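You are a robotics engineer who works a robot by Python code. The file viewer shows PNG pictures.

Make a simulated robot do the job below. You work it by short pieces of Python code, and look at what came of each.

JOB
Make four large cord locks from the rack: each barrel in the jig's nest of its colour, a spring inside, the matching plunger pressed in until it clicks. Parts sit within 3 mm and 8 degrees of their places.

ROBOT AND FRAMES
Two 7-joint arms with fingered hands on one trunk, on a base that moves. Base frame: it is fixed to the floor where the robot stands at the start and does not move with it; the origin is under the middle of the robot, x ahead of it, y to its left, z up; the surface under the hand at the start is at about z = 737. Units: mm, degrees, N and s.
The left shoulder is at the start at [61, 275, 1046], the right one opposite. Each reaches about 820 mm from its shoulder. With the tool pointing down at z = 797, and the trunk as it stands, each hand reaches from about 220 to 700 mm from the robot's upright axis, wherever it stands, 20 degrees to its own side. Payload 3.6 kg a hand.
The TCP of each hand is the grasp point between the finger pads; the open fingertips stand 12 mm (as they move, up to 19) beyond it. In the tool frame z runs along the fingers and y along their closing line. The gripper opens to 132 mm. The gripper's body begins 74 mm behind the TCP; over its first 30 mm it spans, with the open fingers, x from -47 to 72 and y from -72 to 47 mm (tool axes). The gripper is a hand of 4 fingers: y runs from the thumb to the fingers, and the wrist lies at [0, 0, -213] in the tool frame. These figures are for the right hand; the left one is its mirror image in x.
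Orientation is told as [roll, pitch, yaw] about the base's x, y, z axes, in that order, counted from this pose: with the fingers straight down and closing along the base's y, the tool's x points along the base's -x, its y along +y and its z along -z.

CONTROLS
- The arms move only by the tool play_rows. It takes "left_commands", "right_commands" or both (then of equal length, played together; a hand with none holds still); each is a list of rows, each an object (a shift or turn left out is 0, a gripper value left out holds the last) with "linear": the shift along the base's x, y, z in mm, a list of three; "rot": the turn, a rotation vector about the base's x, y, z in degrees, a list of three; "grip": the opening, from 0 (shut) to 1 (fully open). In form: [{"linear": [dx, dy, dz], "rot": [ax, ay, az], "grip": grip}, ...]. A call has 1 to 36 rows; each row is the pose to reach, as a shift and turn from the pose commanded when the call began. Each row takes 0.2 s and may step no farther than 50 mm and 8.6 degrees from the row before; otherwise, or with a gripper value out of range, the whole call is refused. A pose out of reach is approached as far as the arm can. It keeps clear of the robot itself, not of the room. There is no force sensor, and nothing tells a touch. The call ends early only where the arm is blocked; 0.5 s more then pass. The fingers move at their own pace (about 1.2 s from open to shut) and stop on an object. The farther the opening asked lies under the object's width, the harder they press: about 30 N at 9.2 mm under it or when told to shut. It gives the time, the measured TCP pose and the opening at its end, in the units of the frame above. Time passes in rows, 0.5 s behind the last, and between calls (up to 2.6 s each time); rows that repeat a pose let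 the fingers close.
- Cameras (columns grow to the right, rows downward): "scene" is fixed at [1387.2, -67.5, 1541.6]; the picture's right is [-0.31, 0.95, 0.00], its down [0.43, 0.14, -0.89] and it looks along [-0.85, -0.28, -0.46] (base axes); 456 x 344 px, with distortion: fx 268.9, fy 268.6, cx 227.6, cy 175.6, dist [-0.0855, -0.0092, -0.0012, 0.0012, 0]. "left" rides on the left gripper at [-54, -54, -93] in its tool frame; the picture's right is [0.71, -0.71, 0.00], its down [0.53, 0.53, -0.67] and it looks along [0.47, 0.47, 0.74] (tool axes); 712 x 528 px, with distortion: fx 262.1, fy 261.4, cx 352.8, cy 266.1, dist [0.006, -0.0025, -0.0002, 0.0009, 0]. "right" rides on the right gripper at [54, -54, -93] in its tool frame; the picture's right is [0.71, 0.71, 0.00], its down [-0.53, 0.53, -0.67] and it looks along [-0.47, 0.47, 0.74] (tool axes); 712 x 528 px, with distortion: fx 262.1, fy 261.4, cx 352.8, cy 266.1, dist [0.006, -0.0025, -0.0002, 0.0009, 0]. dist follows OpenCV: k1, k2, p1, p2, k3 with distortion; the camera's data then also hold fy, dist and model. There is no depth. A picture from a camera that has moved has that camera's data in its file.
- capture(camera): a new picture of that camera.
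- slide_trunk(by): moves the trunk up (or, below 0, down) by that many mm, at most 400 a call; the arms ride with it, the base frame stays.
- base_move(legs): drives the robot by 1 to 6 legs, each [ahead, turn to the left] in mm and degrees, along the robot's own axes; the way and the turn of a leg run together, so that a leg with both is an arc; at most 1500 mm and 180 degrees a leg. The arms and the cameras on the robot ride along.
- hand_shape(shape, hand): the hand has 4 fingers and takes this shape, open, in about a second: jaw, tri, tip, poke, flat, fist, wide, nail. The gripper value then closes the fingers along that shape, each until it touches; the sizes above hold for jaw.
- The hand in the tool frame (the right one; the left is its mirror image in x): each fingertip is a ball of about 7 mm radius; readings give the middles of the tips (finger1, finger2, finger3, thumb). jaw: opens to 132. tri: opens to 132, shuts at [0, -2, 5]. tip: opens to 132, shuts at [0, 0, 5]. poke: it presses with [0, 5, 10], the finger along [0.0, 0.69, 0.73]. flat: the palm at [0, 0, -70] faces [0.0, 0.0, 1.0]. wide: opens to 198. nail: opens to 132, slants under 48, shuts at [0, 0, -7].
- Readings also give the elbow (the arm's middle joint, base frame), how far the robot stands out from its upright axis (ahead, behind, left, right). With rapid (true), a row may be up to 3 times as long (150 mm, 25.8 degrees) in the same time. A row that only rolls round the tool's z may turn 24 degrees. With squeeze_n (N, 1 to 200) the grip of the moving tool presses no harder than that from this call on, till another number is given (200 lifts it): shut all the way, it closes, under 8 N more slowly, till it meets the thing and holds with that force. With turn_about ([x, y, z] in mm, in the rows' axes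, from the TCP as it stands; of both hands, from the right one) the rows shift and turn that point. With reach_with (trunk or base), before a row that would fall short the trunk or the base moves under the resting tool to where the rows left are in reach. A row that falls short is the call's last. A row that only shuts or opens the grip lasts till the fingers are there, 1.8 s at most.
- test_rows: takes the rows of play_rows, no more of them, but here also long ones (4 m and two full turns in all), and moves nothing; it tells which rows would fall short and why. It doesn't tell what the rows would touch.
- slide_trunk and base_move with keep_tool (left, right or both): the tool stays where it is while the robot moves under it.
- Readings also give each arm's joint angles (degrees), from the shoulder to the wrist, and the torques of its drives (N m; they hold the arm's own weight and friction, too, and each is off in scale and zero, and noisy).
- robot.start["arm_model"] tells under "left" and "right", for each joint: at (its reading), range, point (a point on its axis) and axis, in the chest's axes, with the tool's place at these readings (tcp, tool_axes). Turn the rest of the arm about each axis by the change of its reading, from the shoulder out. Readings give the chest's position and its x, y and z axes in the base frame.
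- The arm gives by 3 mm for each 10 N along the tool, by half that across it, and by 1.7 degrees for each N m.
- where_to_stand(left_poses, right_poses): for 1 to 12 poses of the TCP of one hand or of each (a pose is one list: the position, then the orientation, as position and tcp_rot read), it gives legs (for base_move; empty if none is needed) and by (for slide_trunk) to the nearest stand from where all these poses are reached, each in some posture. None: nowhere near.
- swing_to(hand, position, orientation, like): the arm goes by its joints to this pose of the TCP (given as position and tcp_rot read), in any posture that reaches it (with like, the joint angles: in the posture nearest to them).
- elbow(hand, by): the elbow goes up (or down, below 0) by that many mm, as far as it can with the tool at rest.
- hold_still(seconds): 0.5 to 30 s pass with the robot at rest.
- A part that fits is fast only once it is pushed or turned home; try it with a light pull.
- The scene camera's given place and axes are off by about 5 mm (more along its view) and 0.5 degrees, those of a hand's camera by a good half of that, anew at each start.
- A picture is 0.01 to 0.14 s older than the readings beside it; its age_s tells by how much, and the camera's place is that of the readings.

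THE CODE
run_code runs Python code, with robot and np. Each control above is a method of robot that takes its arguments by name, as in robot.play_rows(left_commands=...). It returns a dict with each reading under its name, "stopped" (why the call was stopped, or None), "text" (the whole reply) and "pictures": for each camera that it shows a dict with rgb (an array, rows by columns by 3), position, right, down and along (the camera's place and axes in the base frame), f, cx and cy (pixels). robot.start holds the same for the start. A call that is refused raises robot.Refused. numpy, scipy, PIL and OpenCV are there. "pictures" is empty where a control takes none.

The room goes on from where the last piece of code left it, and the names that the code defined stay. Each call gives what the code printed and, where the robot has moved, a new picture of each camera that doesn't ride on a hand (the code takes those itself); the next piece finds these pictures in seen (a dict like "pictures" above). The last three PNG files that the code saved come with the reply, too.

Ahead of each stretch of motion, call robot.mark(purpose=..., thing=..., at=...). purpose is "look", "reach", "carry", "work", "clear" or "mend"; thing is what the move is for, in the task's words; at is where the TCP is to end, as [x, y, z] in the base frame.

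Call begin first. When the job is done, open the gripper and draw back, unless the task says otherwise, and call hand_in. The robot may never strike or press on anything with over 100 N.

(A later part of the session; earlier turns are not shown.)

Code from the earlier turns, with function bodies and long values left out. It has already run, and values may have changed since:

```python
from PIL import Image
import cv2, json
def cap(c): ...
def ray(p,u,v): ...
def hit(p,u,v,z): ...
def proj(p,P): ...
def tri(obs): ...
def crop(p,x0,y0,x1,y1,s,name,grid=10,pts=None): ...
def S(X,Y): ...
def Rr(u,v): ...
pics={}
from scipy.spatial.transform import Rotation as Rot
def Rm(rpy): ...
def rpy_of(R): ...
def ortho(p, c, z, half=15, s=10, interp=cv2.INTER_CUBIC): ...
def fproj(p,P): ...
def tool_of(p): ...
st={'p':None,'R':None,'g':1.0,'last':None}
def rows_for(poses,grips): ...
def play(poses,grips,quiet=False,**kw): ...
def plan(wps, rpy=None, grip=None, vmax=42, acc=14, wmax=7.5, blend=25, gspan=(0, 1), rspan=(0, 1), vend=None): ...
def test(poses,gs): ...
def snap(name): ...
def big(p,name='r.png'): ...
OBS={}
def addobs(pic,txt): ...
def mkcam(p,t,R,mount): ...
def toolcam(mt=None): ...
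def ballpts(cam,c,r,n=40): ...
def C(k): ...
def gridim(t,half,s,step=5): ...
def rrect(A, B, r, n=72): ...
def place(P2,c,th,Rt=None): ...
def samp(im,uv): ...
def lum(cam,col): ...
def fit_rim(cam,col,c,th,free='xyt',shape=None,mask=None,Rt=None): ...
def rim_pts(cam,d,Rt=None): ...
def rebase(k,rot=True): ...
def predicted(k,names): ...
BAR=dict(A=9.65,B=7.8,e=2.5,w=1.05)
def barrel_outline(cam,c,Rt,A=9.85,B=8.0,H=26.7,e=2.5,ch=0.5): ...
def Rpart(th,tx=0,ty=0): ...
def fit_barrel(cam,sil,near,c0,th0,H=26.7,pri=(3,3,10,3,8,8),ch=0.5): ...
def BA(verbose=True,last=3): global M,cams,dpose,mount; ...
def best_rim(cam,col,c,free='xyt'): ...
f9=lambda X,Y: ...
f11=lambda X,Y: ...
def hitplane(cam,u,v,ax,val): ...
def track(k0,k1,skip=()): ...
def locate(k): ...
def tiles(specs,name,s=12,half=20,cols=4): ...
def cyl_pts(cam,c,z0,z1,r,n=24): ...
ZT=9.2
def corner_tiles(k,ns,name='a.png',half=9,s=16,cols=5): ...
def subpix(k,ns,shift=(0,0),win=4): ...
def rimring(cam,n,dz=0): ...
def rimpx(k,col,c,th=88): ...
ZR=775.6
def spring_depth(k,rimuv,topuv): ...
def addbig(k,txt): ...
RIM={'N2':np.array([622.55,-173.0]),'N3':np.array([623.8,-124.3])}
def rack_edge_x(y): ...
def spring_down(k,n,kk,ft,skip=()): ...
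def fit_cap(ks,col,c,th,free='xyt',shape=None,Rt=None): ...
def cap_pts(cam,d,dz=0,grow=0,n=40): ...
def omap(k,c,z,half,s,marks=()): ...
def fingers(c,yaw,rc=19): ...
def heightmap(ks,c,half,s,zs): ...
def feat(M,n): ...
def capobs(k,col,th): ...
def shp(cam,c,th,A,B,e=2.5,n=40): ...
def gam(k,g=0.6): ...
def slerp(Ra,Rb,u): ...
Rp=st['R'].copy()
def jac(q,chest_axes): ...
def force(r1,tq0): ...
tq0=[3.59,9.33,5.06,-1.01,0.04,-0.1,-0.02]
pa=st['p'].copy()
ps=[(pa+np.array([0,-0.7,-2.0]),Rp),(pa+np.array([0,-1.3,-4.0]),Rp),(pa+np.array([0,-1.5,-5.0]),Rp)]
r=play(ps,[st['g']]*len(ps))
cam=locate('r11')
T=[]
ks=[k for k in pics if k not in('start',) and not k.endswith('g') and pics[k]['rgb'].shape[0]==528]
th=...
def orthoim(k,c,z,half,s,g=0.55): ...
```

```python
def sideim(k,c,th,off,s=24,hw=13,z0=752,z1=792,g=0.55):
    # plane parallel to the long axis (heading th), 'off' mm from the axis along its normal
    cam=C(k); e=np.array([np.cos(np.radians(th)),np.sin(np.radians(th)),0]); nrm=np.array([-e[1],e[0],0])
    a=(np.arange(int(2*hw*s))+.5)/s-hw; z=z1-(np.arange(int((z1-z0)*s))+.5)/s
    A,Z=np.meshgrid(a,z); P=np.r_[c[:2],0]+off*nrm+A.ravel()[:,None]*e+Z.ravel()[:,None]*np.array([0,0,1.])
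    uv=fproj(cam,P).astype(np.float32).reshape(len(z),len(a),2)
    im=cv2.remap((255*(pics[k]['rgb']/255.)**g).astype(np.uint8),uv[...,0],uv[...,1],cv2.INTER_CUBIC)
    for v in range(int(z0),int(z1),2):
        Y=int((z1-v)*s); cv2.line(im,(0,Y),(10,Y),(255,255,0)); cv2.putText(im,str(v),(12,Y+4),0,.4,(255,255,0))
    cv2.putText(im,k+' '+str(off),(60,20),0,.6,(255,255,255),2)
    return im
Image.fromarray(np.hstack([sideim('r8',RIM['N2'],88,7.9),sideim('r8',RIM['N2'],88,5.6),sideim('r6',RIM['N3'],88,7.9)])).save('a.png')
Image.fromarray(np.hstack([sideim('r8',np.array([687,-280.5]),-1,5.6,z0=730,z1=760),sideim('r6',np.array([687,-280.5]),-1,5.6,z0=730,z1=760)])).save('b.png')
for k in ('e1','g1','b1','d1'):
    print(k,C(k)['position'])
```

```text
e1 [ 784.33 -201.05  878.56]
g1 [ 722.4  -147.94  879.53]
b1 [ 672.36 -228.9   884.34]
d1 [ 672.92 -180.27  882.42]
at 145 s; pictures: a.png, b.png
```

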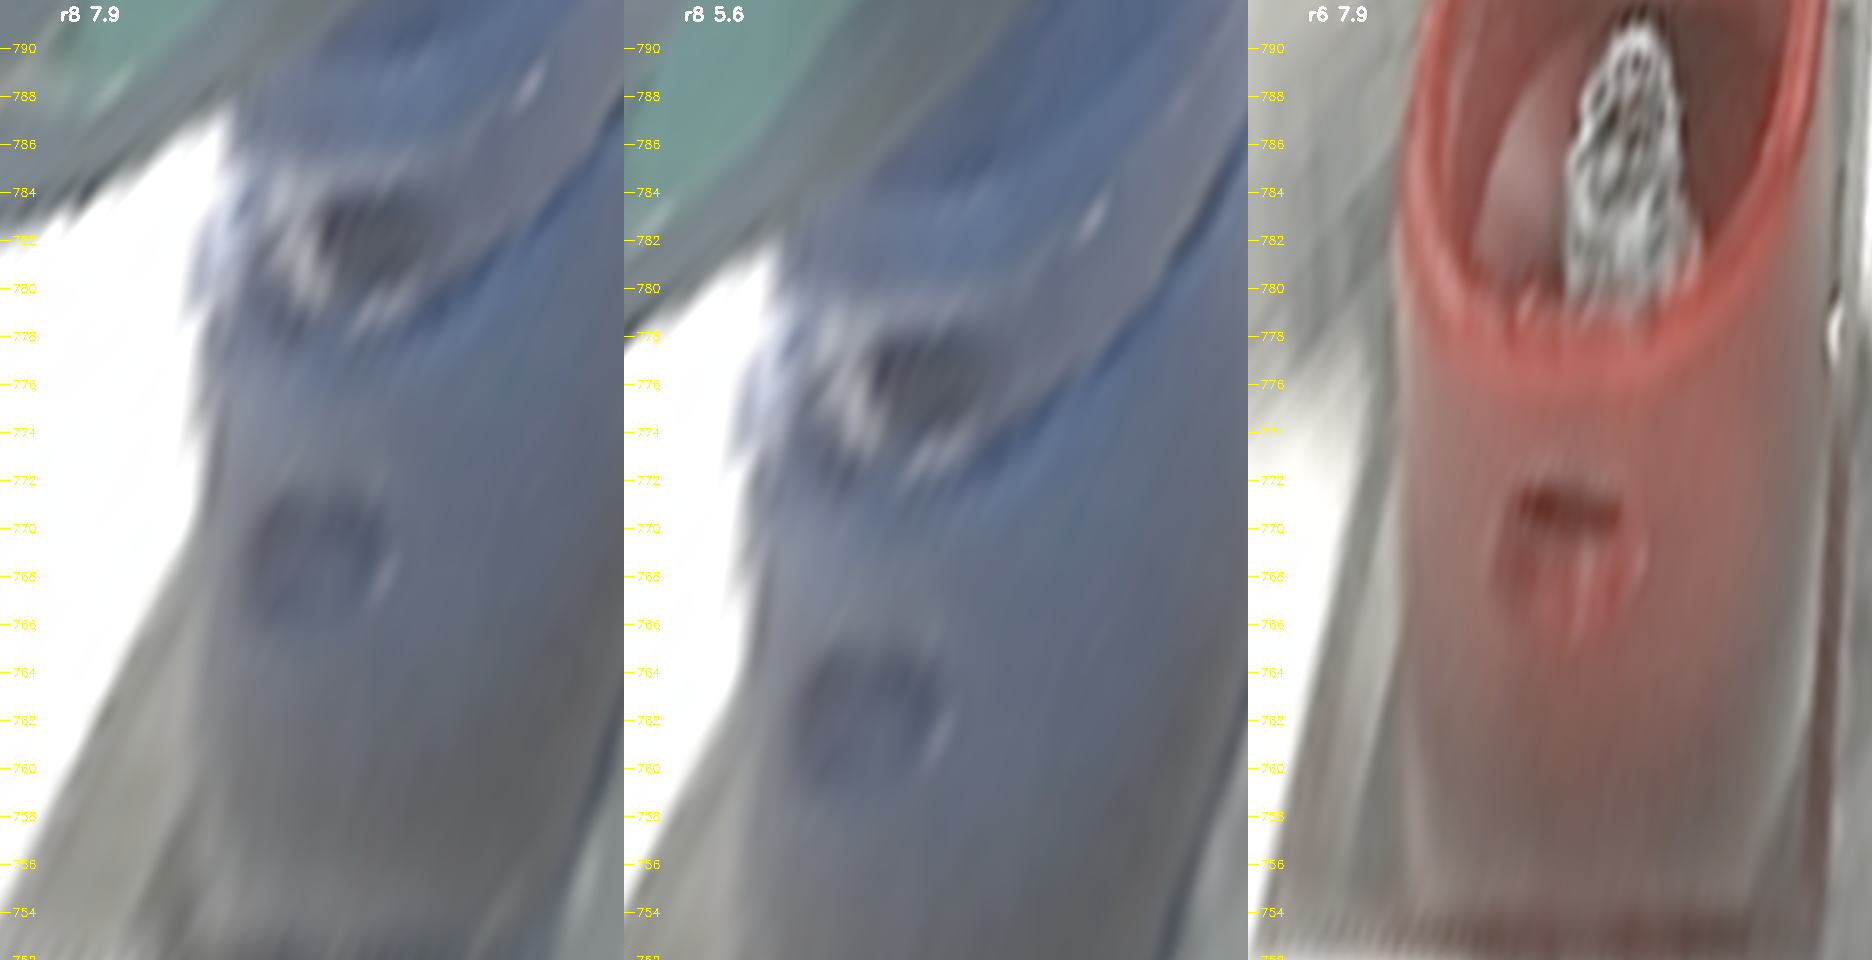

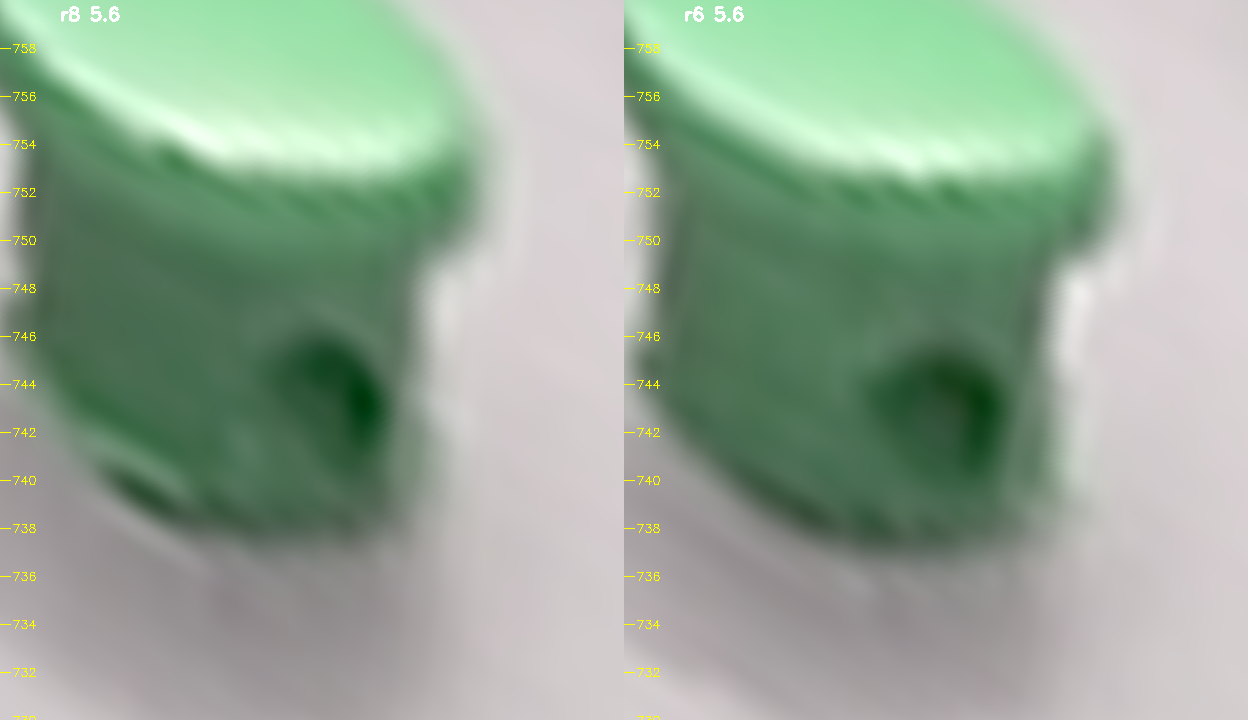

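```python
ctr=RIM['N2']-(Rp@np.array([0,-0.3,ZT]))[:2]; print(ctr)
robot.mark(purpose='work',thing='blue plunger',at=[float(ctr[0]),float(ctr[1]),795.0])
W=[((620.76,-174.6,789),1),((620.76,-173.0,797.5),1),((621.6,-172.4,804),1),((*ctr,805),23),((*ctr,800),23),((*ctr,794.5),23),((*ctr,792),23)]
r=play([(np.array(p),Rp) for p,g in W],[g/132 for p,g in W])
snap('r12'); track('r11','r12',skip=('N2mm',)); cam=locate('r12')
pics['r12g']=gam('r12')
T=[]
for z in (786.1,):
    pts=np.vstack([rim_pts(cam,dict(x=RIM['N2'][0],y=RIM['N2'][1],z=ZR,t=88,**BAR)),shp(cam,np.r_[RIM['N2'],z],88,8.6,6.8)])
    T.append(('r12g',350,228,pts))
T.append(('r12g',350,228,None))
tiles(T,'a.png',s=12,half=36,cols=2)
```

```text
[ 622.76 -172.33]
t 146.8 n 7 stopped None | cmd [ 622.76 -172.33  792.  ] [  0.   -3.  -91.5] | read [622.6, -172.0, 797.8] [1.0, -2.8, -91.7] w 23.8
   tips [[94.0, 0.1, -7.2], [-0.2, 12.0, 1.3], [-94.4, 0.0, -7.1], [-0.3, -17.3, 4.6]] q [35.8, 113.4, -50.1, 118.1, 100.5, -65.7, 66.9] tq [0.5, 6.73, 1.65, 0.44, 0.22, -0.17, 0.01]
    ["right joints allow a turn about the tool's z of: [100.0, -230.0]"]
r12 tool from cam [ 622.67 -172.55  798.83] [  1.03  -2.7  -91.65]
[('N2mp', 352.4, 178.1), ('N2pp', 453.3, 155.1), ('N3mm', 403.2, 158.8), ('N3mp', 431.0, 100.0), ('N3pp', 455.4, 136.3), ('Jmm', 255.7, 259.5)]
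r12 dpose [-19.54   2.58  35.24   0.01   0.03  -3.05] rms 22.55 tool [ 603.13 -169.97  834.08] [  1.    -2.69 -94.69]
at 147 s; pictures: scene, a.png
```

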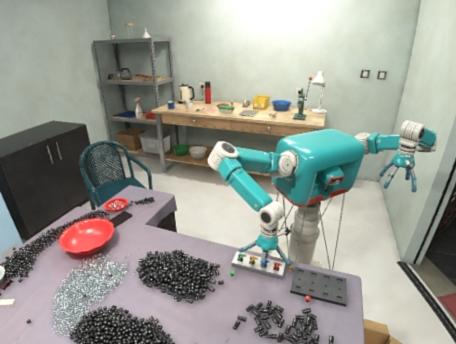

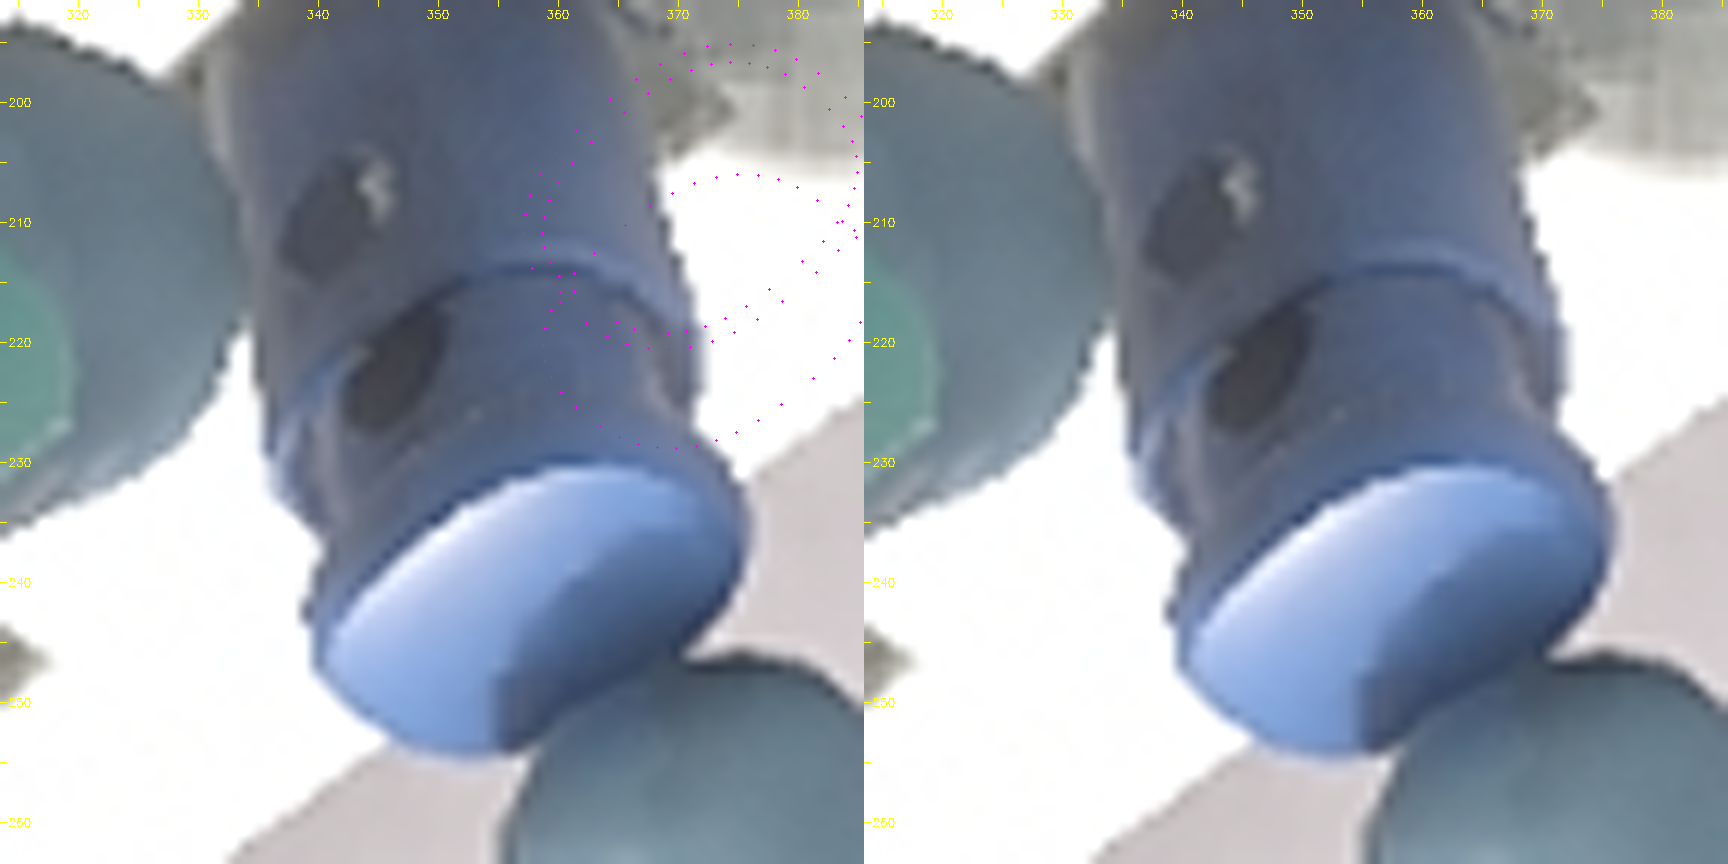

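```python
cams.pop('r12'); OBS['r12']=[]
print(force(st['last'],tq0))
big(pics['r12'])
corner_tiles('r12',['N2mm','N2mp','N2pp','N3mm','N3mp','N3pp','Jmm','Jpp','N1pp','Jpm'],'b.png',cols=5)
crop(gam('r12'),305,160,400,275,9,'a.png')
```

```text
(array([ -1.9,  -0.9, -10.4]), array([ 0.16,  0.1 , -0.22,  0.16, -0.15,  0.2 ,  0.03]), -12.0)
{'N2mm': [322.6, 203.4], 'N2mp': [352.5, 175.8], 'N2pp': [377.8, 200.4], 'N3mm': [390.5, 140.5], 'N3mp': [434.4, 99.8], 'N3pp': [458.2, 135.7], 'Jmm': [188.4, 272.2], 'Jpp': [508.6, 135.9], 'N1pp': [320.9, 246.2], 'Jpm': [267.6, 311.1]}
at 147 s; pictures: r.png, b.png, a.png
```

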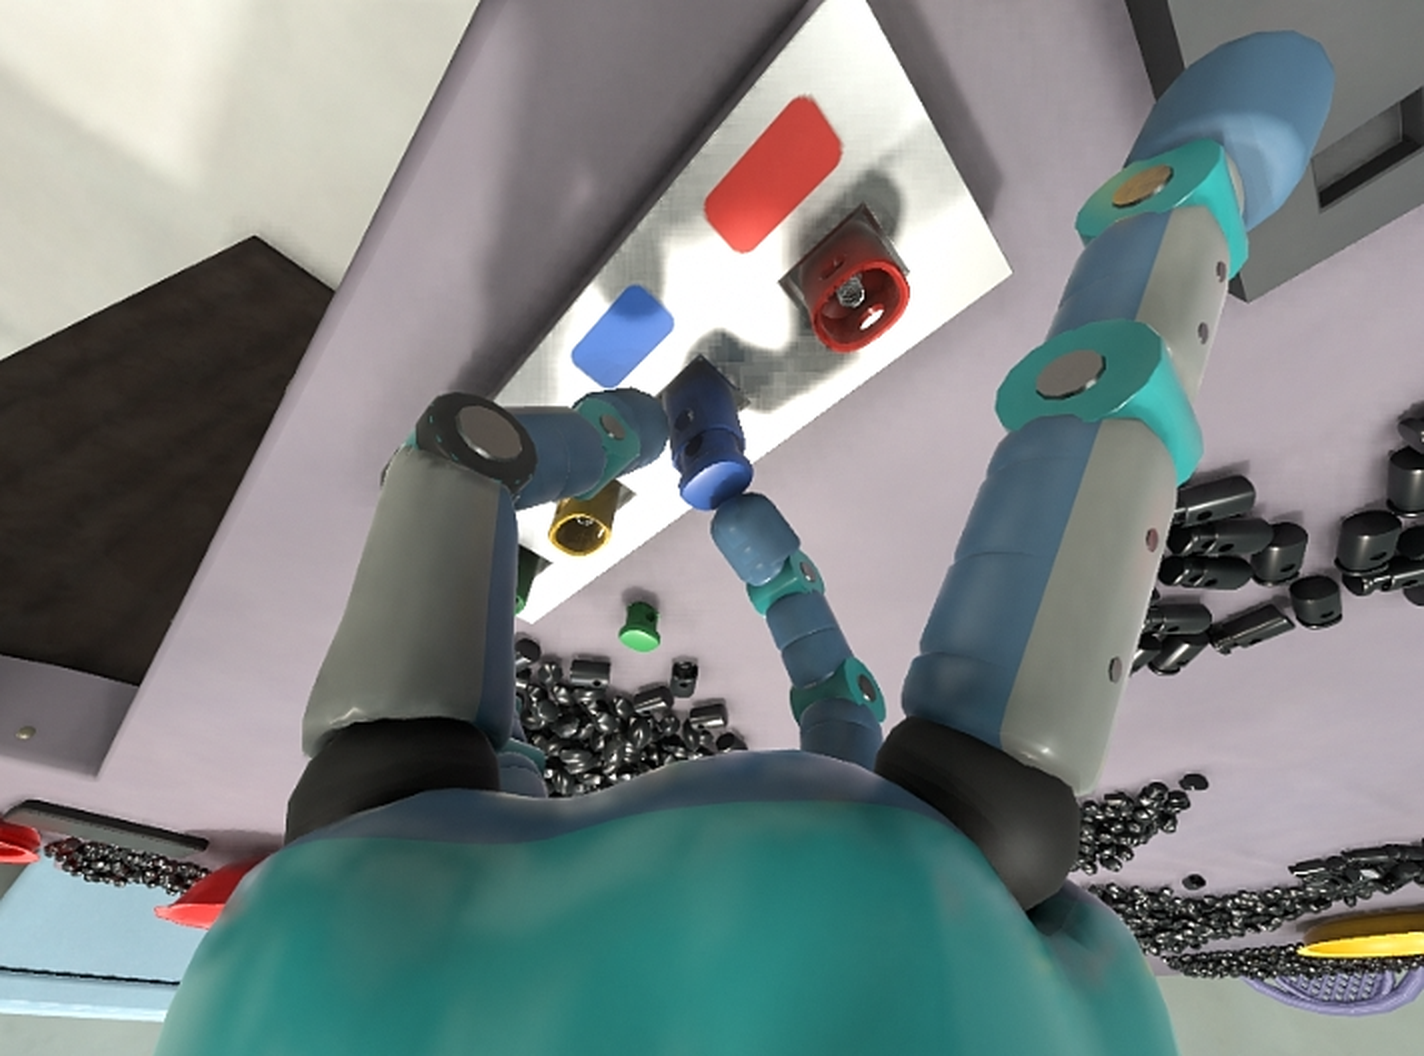

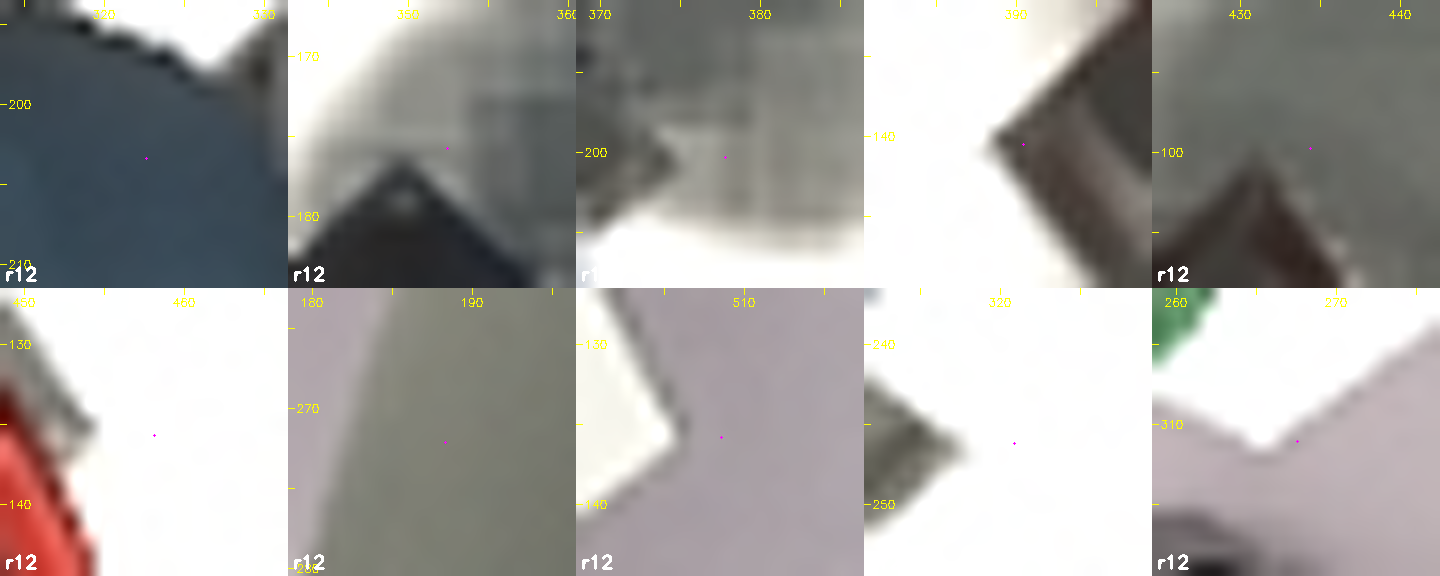

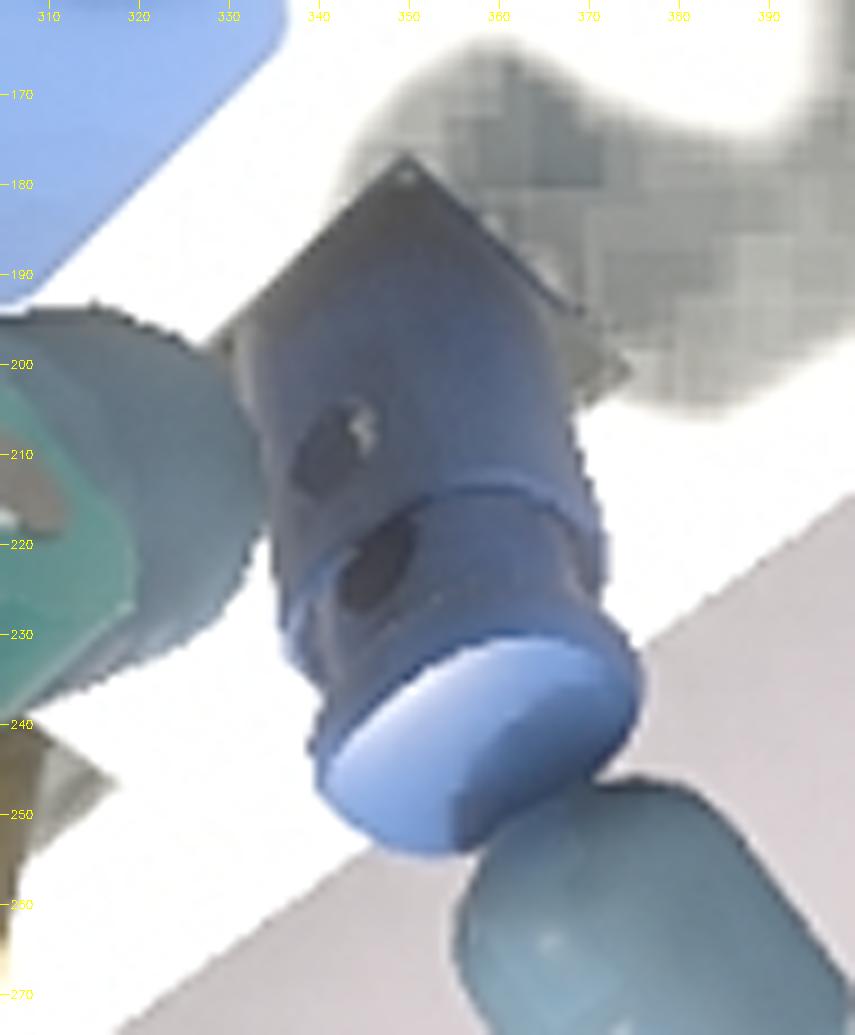

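```python
addobs('r12','N2mp 349.6 176.1; N2pp 375.1 200.5; N3mm 387.8 140.6; N3mp 431.0 99.6; N3pp 454.7 135.8; Jpp 506.0 135.9; N1pp 318.0 246.6; Jpm 265.4 311.8')
cam=locate('r12'); t,R=cam['tool']
for i,nm in ((1,'finger2'),(3,'thumb')):
    q=np.array(st['last']['right_fingertips'][i])+[0,0,4.2]; print(nm,t+R@q)
def lockpts(cam,base,tiltx,tilty,th=88,L=26,out=10.5,ptilt=(0,0)):
    Q=Rot.from_euler('yx',[tiltx,-tilty],degrees=True).as_matrix()
    def ring(A,B,h,Qq,o,n=36):
        P,N=rrect(A,B,2.5,n); W=place(P,(0,0,h),th); return o+W@Qq.T
    rim=base+Q@np.array([0,0,L]); Q2=Rot.from_euler('yx',[ptilt[0],-ptilt[1]],degrees=True).as_matrix()@Q
    return np.vstack([fproj(cam,ring(9.65,7.8,L,Q,base)),fproj(cam,ring(8.6,6.8,out,Q2,rim))]),rim,rim+Q2@np.array([0,0,out])
T=[]
for tx,pt in ((10,0),(10,6)):
    base=np.r_[RIM['N2'][0]-0.8,RIM['N2'][1],749.6+8*np.sin(np.radians(tx))]
    pts,rim,cp=lockpts(cam,base,tx,0,ptilt=(pt,0)); print(rim,cp)
    T.append(('r12g',355,228,pts))
tiles(T,'a.png',s=13,half=30,cols=2)
```

```text
r12 dpose [ 1.21  0.9  -0.58  0.05 -0.01  0.02] rms 0.22 tool [ 623.88 -171.65  798.25] [  1.04  -2.65 -91.63]
finger2 [ 635.96 -172.44  792.99]
thumb [ 606.73 -171.89  789.17]
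[ 626.16 -172.8   776.59] [ 627.99 -172.8   786.93]
[ 626.16 -172.8   776.59] [ 629.06 -172.8   786.69]
at 147 s; pictures: a.png
```

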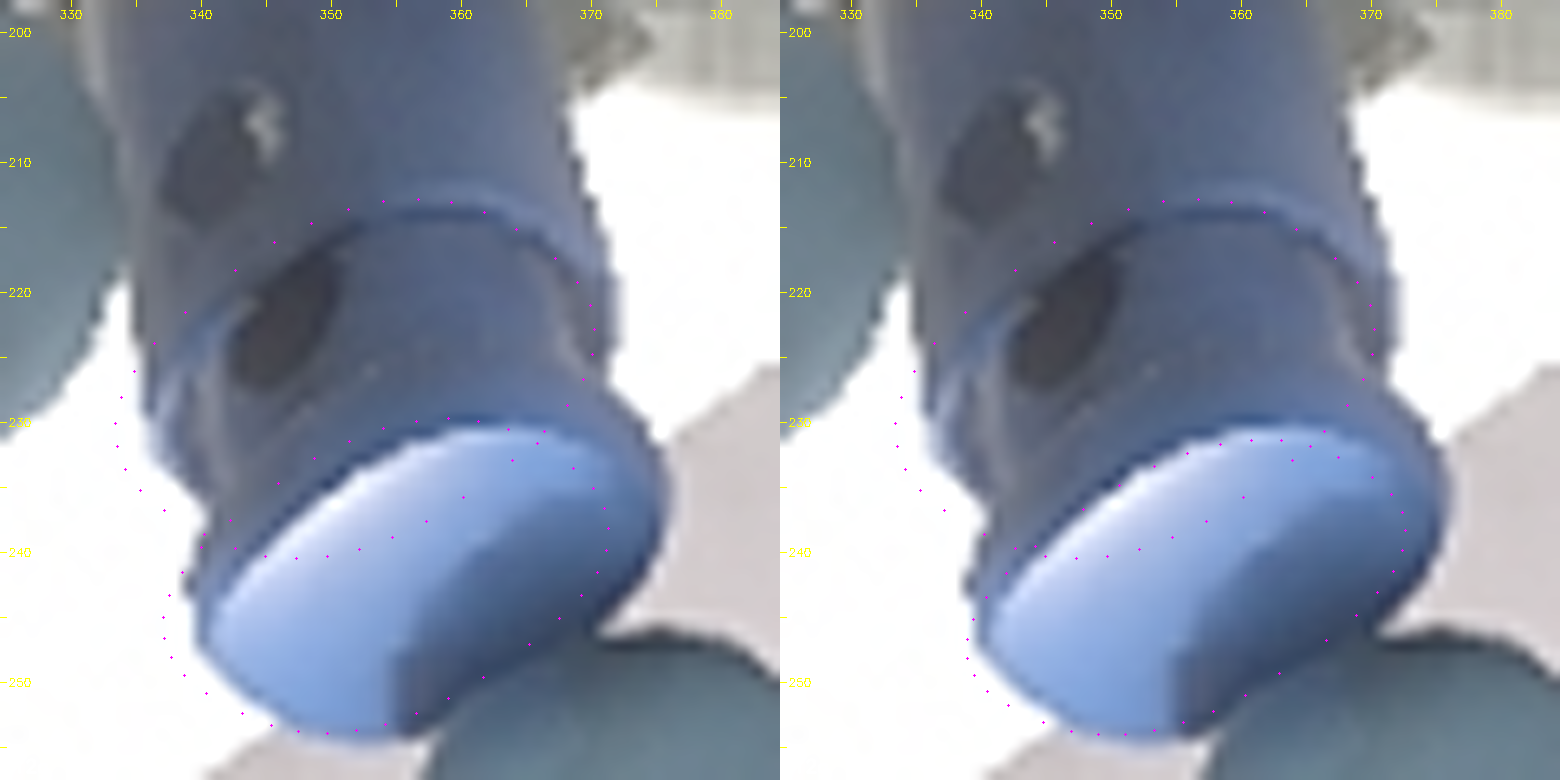

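```python
robot.mark(purpose='mend',thing='blue lock',at=[621.5,-172.4,804.0])
W=[((621.5,-172.4,795),23),((620.3,-172.5,799),23),((620.5,-172.6,802.5),23),((621.3,-172.6,804),23)]
r=play([(np.array(p),Rp) for p,g in W],[g/132 for p,g in W])
snap('r13')
corner_tiles('r13',['N2mm','N2mp','N2pp','N3mm','N3mp','N3pp','Jmm','Jpp','N1pp','Jpm'],'b.png',cols=5)
crop(gam('r13'),305,160,400,275,9,'a.png')
```

```text
t 148.8 n 4 stopped None | cmd [ 621.3 -172.6  804. ] [  0.   -3.  -91.5] | read [620.1, -173.4, 804.2] [0.2, -3.1, -91.6] w 22.3
   tips [[94.2, -0.1, -8.4], [0.0, 18.0, 5.2], [-95.2, 0.1, -7.9], [-0.3, -17.3, 4.6]] q [36.1, 114.4, -49.7, 118.7, 101.9, -66.6, 66.5] tq [4.2, 9.75, 5.05, -1.2, 0.1, -0.14, -0.04]
    ["right joints allow a turn about the tool's z of: [100.0, -230.0]"]
r13 tool from cam [ 619.29 -172.13  803.65] [  0.28  -3.02 -91.51]
{'N2mm': [328.7, 203.1], 'N2mp': [357.9, 176.7], 'N2pp': [382.0, 200.6], 'N3mm': [394.9, 143.2], 'N3mp': [437.3, 104.8], 'N3pp': [460.0, 139.1], 'Jmm': [197.3, 268.8], 'Jpp': [508.6, 139.6], 'N1pp': [326.1, 244.7], 'Jpm': [272.8, 308.0]}
at 149 s; pictures: scene, b.png, a.png
```

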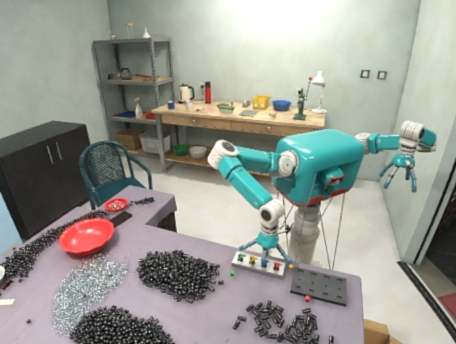

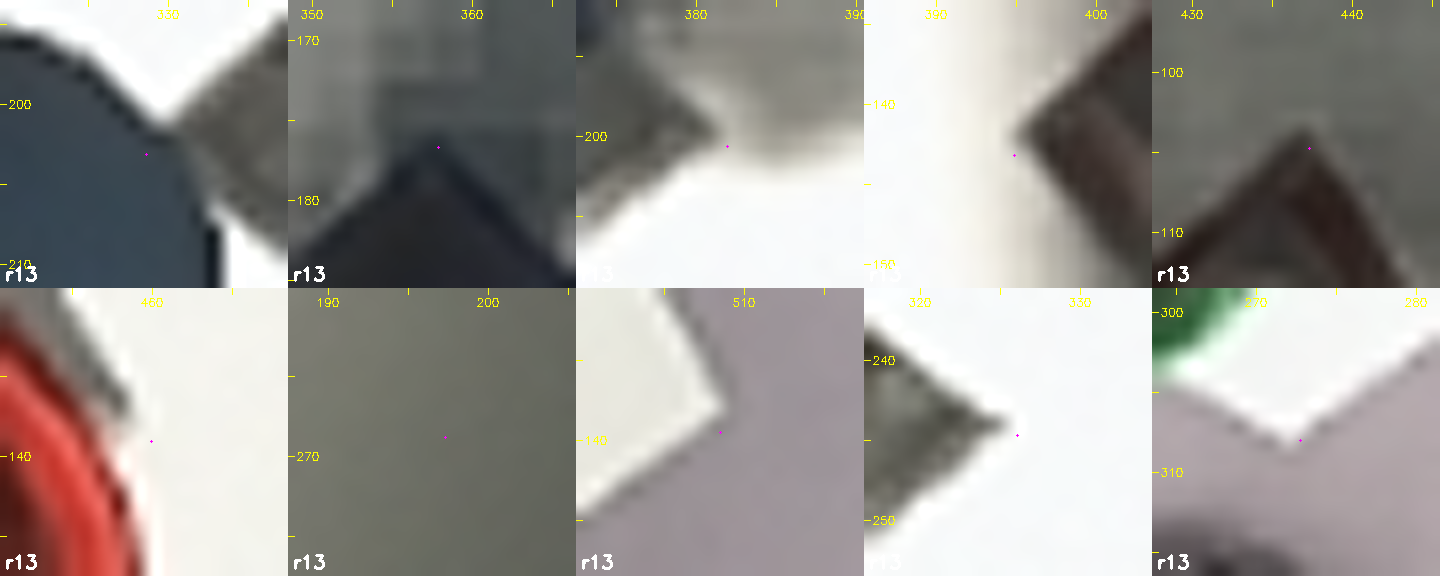

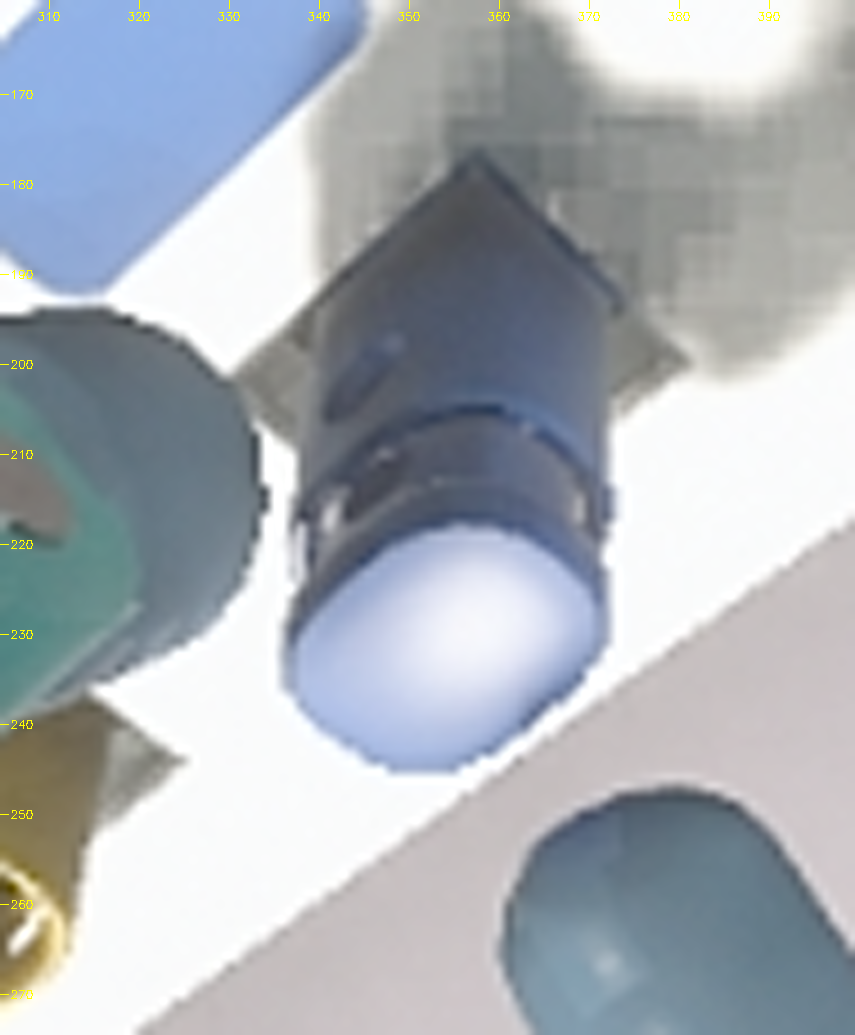

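```python
addobs('r13','N2mp 357.3 175.5; N2pp 381.8 199.9; N3mm 394.6 141.8; N3mp 436.9 103.2; N3pp 459.5 137.8; Jpp 509.0 138.1; N1pp 325.7 244.1; Jpm 272.1 308.4')
cam=locate('r13'); pics['r13g']=gam('r13')
T=[]
for z in (786.1,786.8):
    pts=np.vstack([rim_pts(cam,dict(x=RIM['N2'][0],y=RIM['N2'][1],z=ZR,t=88,**BAR)),shp(cam,np.r_[RIM['N2'],z],88,8.6,6.8)])
    T.append(('r13g',354,222,pts))
tiles(T,'a.png',s=14,half=28,cols=2)
```

```text
r13 dpose [ 0.68 -0.33 -0.29  0.05  0.01 -0.03] rms 0.2 tool [ 619.97 -172.46  803.35] [  0.27  -2.98 -91.54]
at 149 s; pictures: a.png
```

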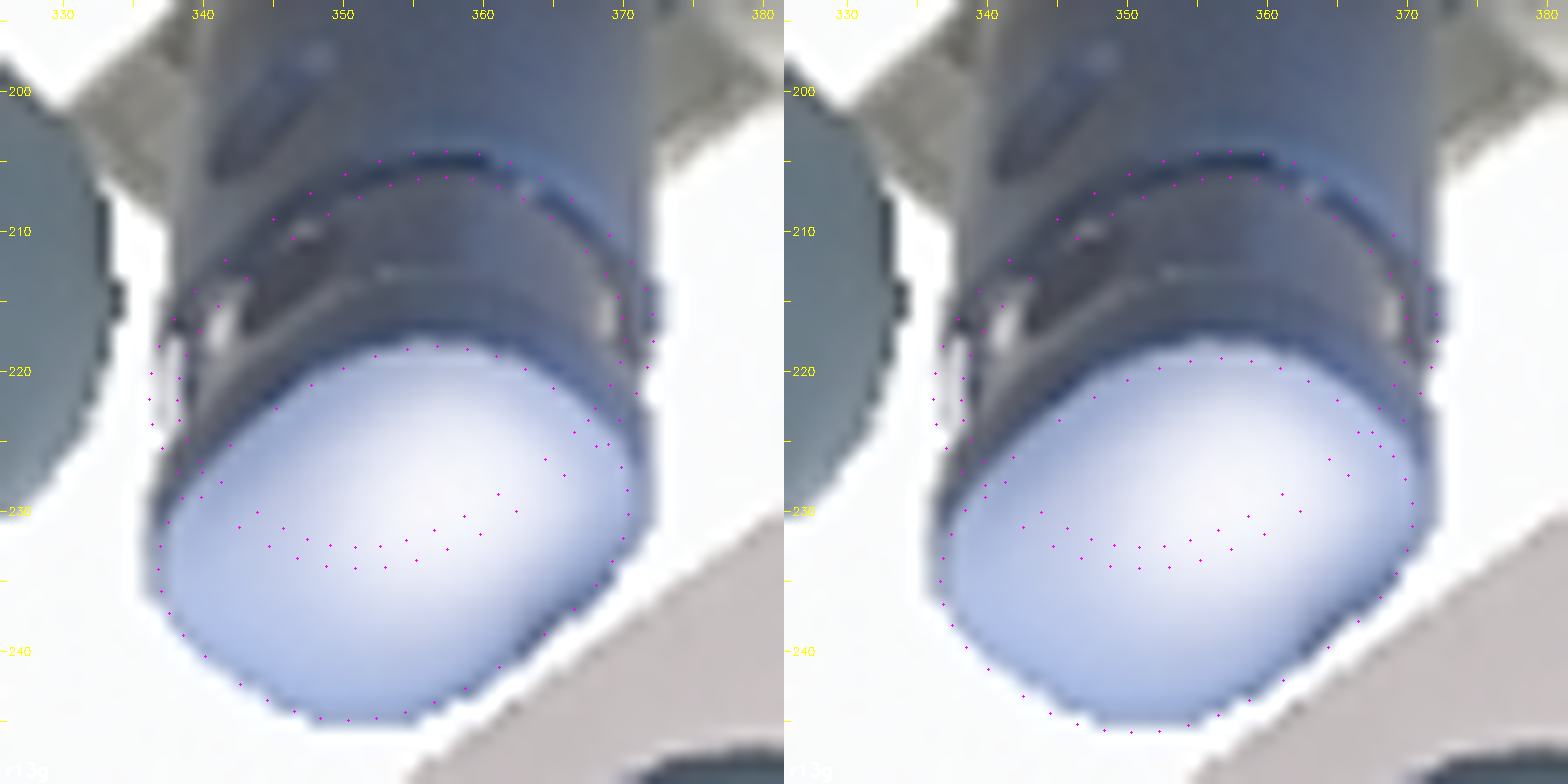

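```python
rebase('r13',rot=False)
ctr=RIM['N2']+[0,0.2]-(Rp@np.array([0,0,ZT]))[:2]; print(ctr)
robot.mark(purpose='work',thing='blue plunger',at=[float(ctr[0]),float(ctr[1]),795.0])
pa=st['p'].copy()
W=[((ctr[0]-0.4,ctr[1],801.5),27),((*ctr,797.5),27),((*ctr,793.5),27),((*ctr,791.8),26)]
r=play([(np.array(p),Rp) for p,g in W],[g/132 for p,g in W])
snap('r14')
crop(gam('r14'),305,170,400,285,8,'a.png')
print(force(r,tq0))
```

```text
[ 622.46 -172.12]
t 150.9 n 4 stopped None | cmd [ 622.46 -172.12  791.8 ] [  0.   -3.  -91.5] | read [621.9, -173.8, 793.4] [0.2, -3.1, -91.7] w 26.2
   tips [[94.2, -0.1, -8.4], [0.4, 19.1, 4.5], [-95.2, 0.1, -7.9], [0.1, -20.1, 4.6]] q [35.4, 112.8, -50.2, 117.8, 100.4, -65.9, 66.8] tq [4.23, 9.45, 5.13, -1.23, 0.0, -0.16, -0.03]
    ["right joints allow a turn about the tool's z of: [100.0, -230.0]"]
r14 tool from cam [ 622.91 -172.92  791.21] [  0.2   -3.06 -91.65]
(array([0.4, 0.3, 0.8]), array([ 0.3 , -0.07, -0.26, -0.05,  0.02, -0.14, -0.01]), 1.1)
at 151 s; pictures: scene, a.png
```

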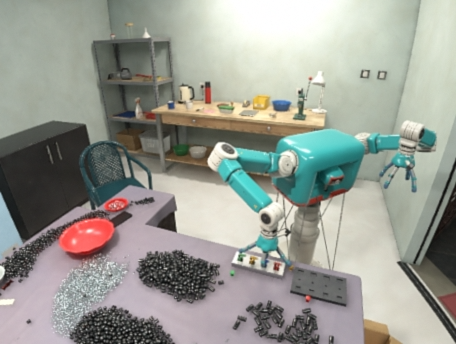

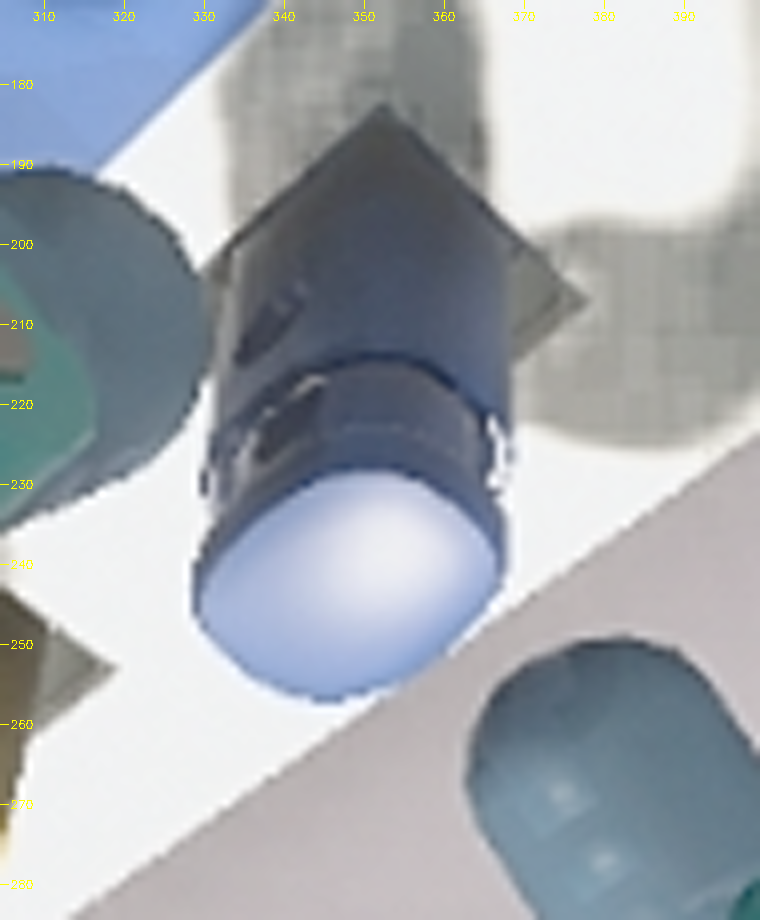

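```python
pa=st['p'].copy()
r=play([(pa,Rp),(pa+[0,0,1.7],Rp),(pa+[0,0,3.5],Rp)],[0,0,0],squeeze_n=4)
snap('r15'); pics['r15g']=gam('r15'); pics['r14g']=gam('r14')
tiles([('r14g',350,220,None),('r15g',350,220,None)],'a.png',s=10,half=45,cols=2)
print(force(r,tq0))
```

```text
t 156.0 n 3 stopped None | cmd [ 622.46 -172.12  795.3 ] [  0.   -3.  -91.5] | read [621.2, -171.7, 795.5] [0.2, -3.1, -91.7] w 8.6
   tips [[88.3, -0.7, -3.1], [-0.3, 13.2, 6.1], [-88.8, 0.2, -2.8], [-0.5, -11.5, 6.0]] q [35.6, 113.1, -50.0, 117.9, 100.7, -66.3, 66.7] tq [3.98, 9.3, 5.14, -1.11, 0.06, -0.07, -0.01]
    ["right joints allow a turn about the tool's z of: [100.0, -230.0]"]
r15 tool from cam [ 623.32 -173.38  795.41] [  0.2   -2.97 -91.54]
(array([0.3, 0.4, 0.3]), array([ 0.16, -0.04, -0.14, -0.04,  0.03, -0.07,  0.01]), 0.6)
at 157 s; pictures: scene, a.png
```

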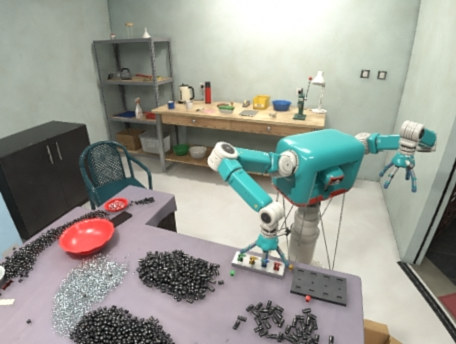

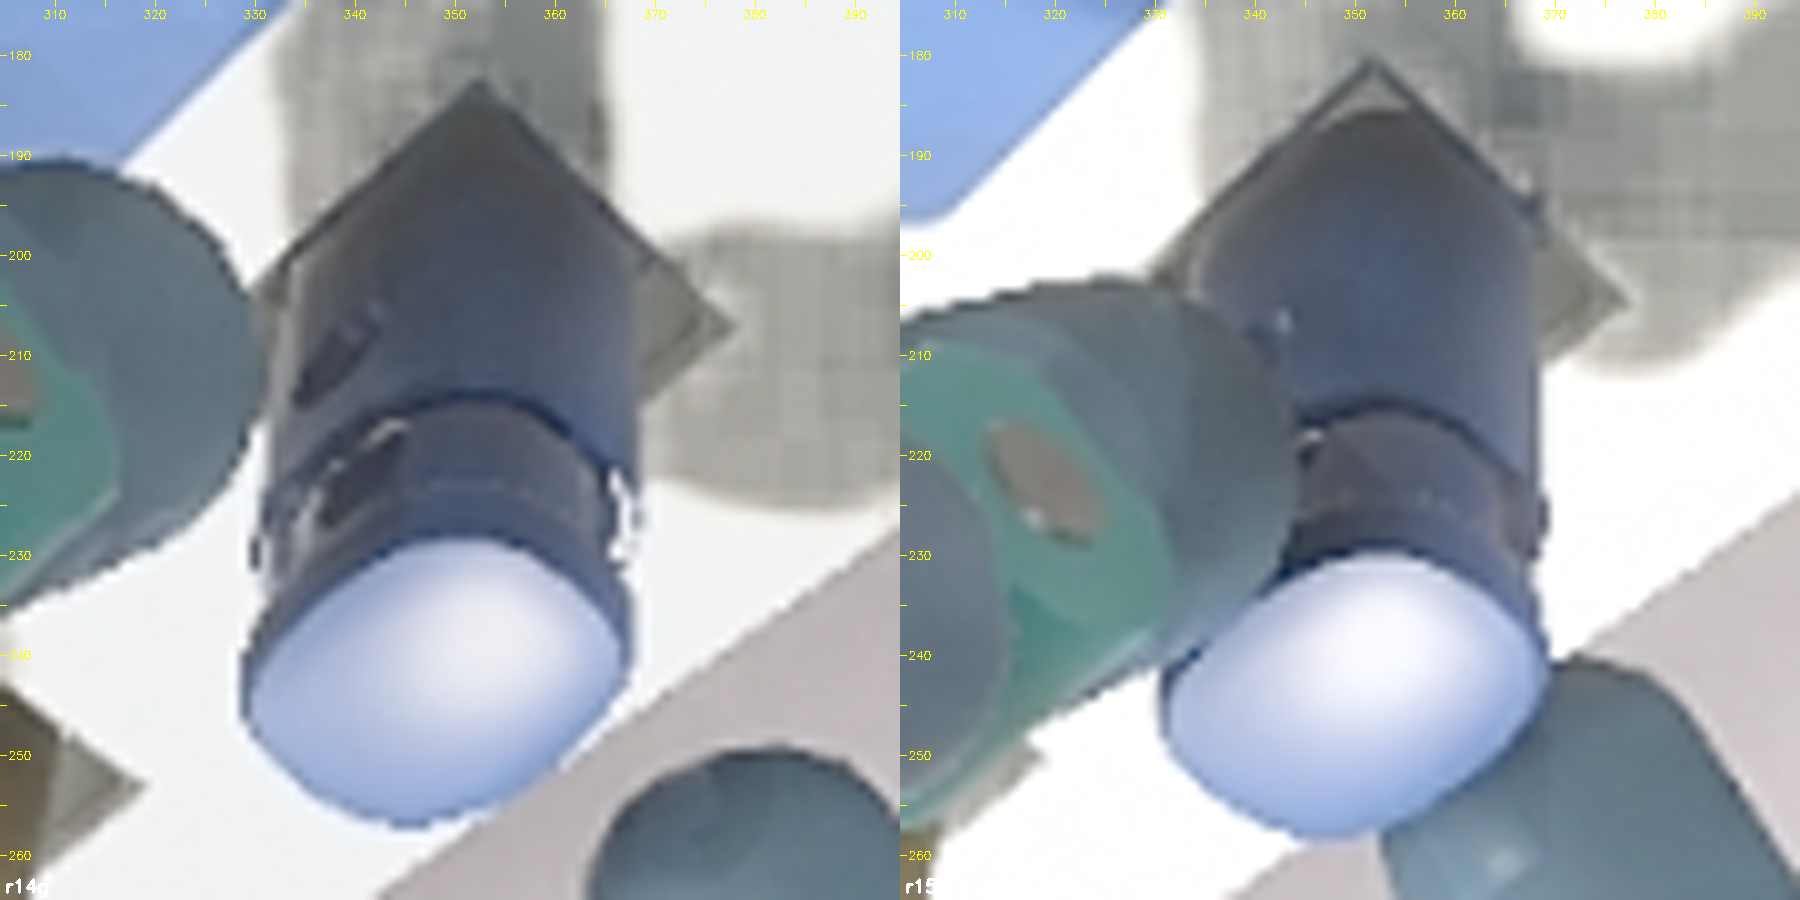

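```python
pa=st['p'].copy()
robot.mark(purpose='clear',thing='blue lock',at=[float(pa[0]),float(pa[1]),808.0])
r=play([(pa+[0,0,-2.2],Rp),(pa+[0,0,-3.6],Rp),(pa+[0,0,-3.6],Rp),(pa+[0,0,-3.6],Rp)],[0,0,0,26/132])
snap('r16'); pics['r16g']=gam('r16')
tiles([('r14g',350,220,None),('r16g',350,220,None)],'a.png',s=8,half=45,cols=2)
PR=np.array([722.15,2.0]); rpyR=[0,0,-3.8]
pa=st['p'].copy()
ps,gs=plan([[pa[0],pa[1],818],[712,-14,812],[PR[0],PR[1],774]],rpy=rpyR,grip=26/132,vmax=40,acc=9,blend=[14,30],rspan=(0.1,0.9),vend=7,wmax=8.3)
for p,R in ps: print(p,rpy_of(R))
print(test(ps,gs)[:300])
```

```text
t 159.0 n 4 stopped None | cmd [ 622.46 -172.12  791.7 ] [  0.   -3.  -91.5] | read [622.0, -173.3, 794.3] [0.2, -3.1, -91.7] w 26.6
   tips [[94.2, -0.5, -7.7], [0.2, 19.8, 5.0], [-93.7, -0.3, -8.1], [0.3, -20.0, 5.7]] q [35.3, 112.8, -50.2, 117.9, 100.3, -65.9, 67.0] tq [4.04, 9.43, 4.8, -0.98, 0.01, -0.09, -0.01]
    ["right joints allow a turn about the tool's z of: [100.0, -230.0]"]
r16 tool from cam [ 623.23 -173.25  791.62] [  0.29  -2.99 -91.58]
[ 622.46 -172.12  793.95] [  0.   -3.  -91.5]
[ 622.46 -172.12  800.72] [ -0.03  -2.97 -90.47]
[ 623.25 -170.73  811.76] [ -0.13  -2.85 -86.18]
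[ 629.98 -158.84  817.5 ] [ -0.25  -2.68 -80.74]
[ 639.85 -141.41  816.83] [ -0.37  -2.47 -74.35]
[ 649.72 -123.98  816.17] [ -0.48  -2.23 -67.24]
[ 659.59 -106.55  815.51] [ -0.56  -1.95 -59.61]
[669.46 -89.12 814.85] [ -0.6   -1.65 -51.66]
[679.33 -71.69 814.19] [ -0.6   -1.35 -43.61]
[689.2  -54.26 813.53] [ -0.56  -1.05 -35.66]
[699.07 -36.83 812.75] [ -0.48  -0.77 -28.03]
[708.27 -20.82 807.6 ] [ -0.37  -0.53 -20.93]
[714.61 -10.11 798.04] [ -0.25  -0.32 -14.55]
[718.33  -4.03 788.08] [-0.13 -0.15 -9.12]
[720.47  -0.64 780.28] [-0.03 -0.03 -4.83]
[721.73   1.34 775.57] [ 0.   0.  -3.8]
[722.15   2.   774.  ] [ 0.   0.  -3.8]
every row is in reach
right fingertips at the last pose, as now bent (base frame): [[626.0, 7.0, 785.0], [724.0, 21.0, 770.0], [816.0, -5.0, 783.0], [721.0, -19.0, 770.0]]
at 160 s; pictures: scene, a.png
```

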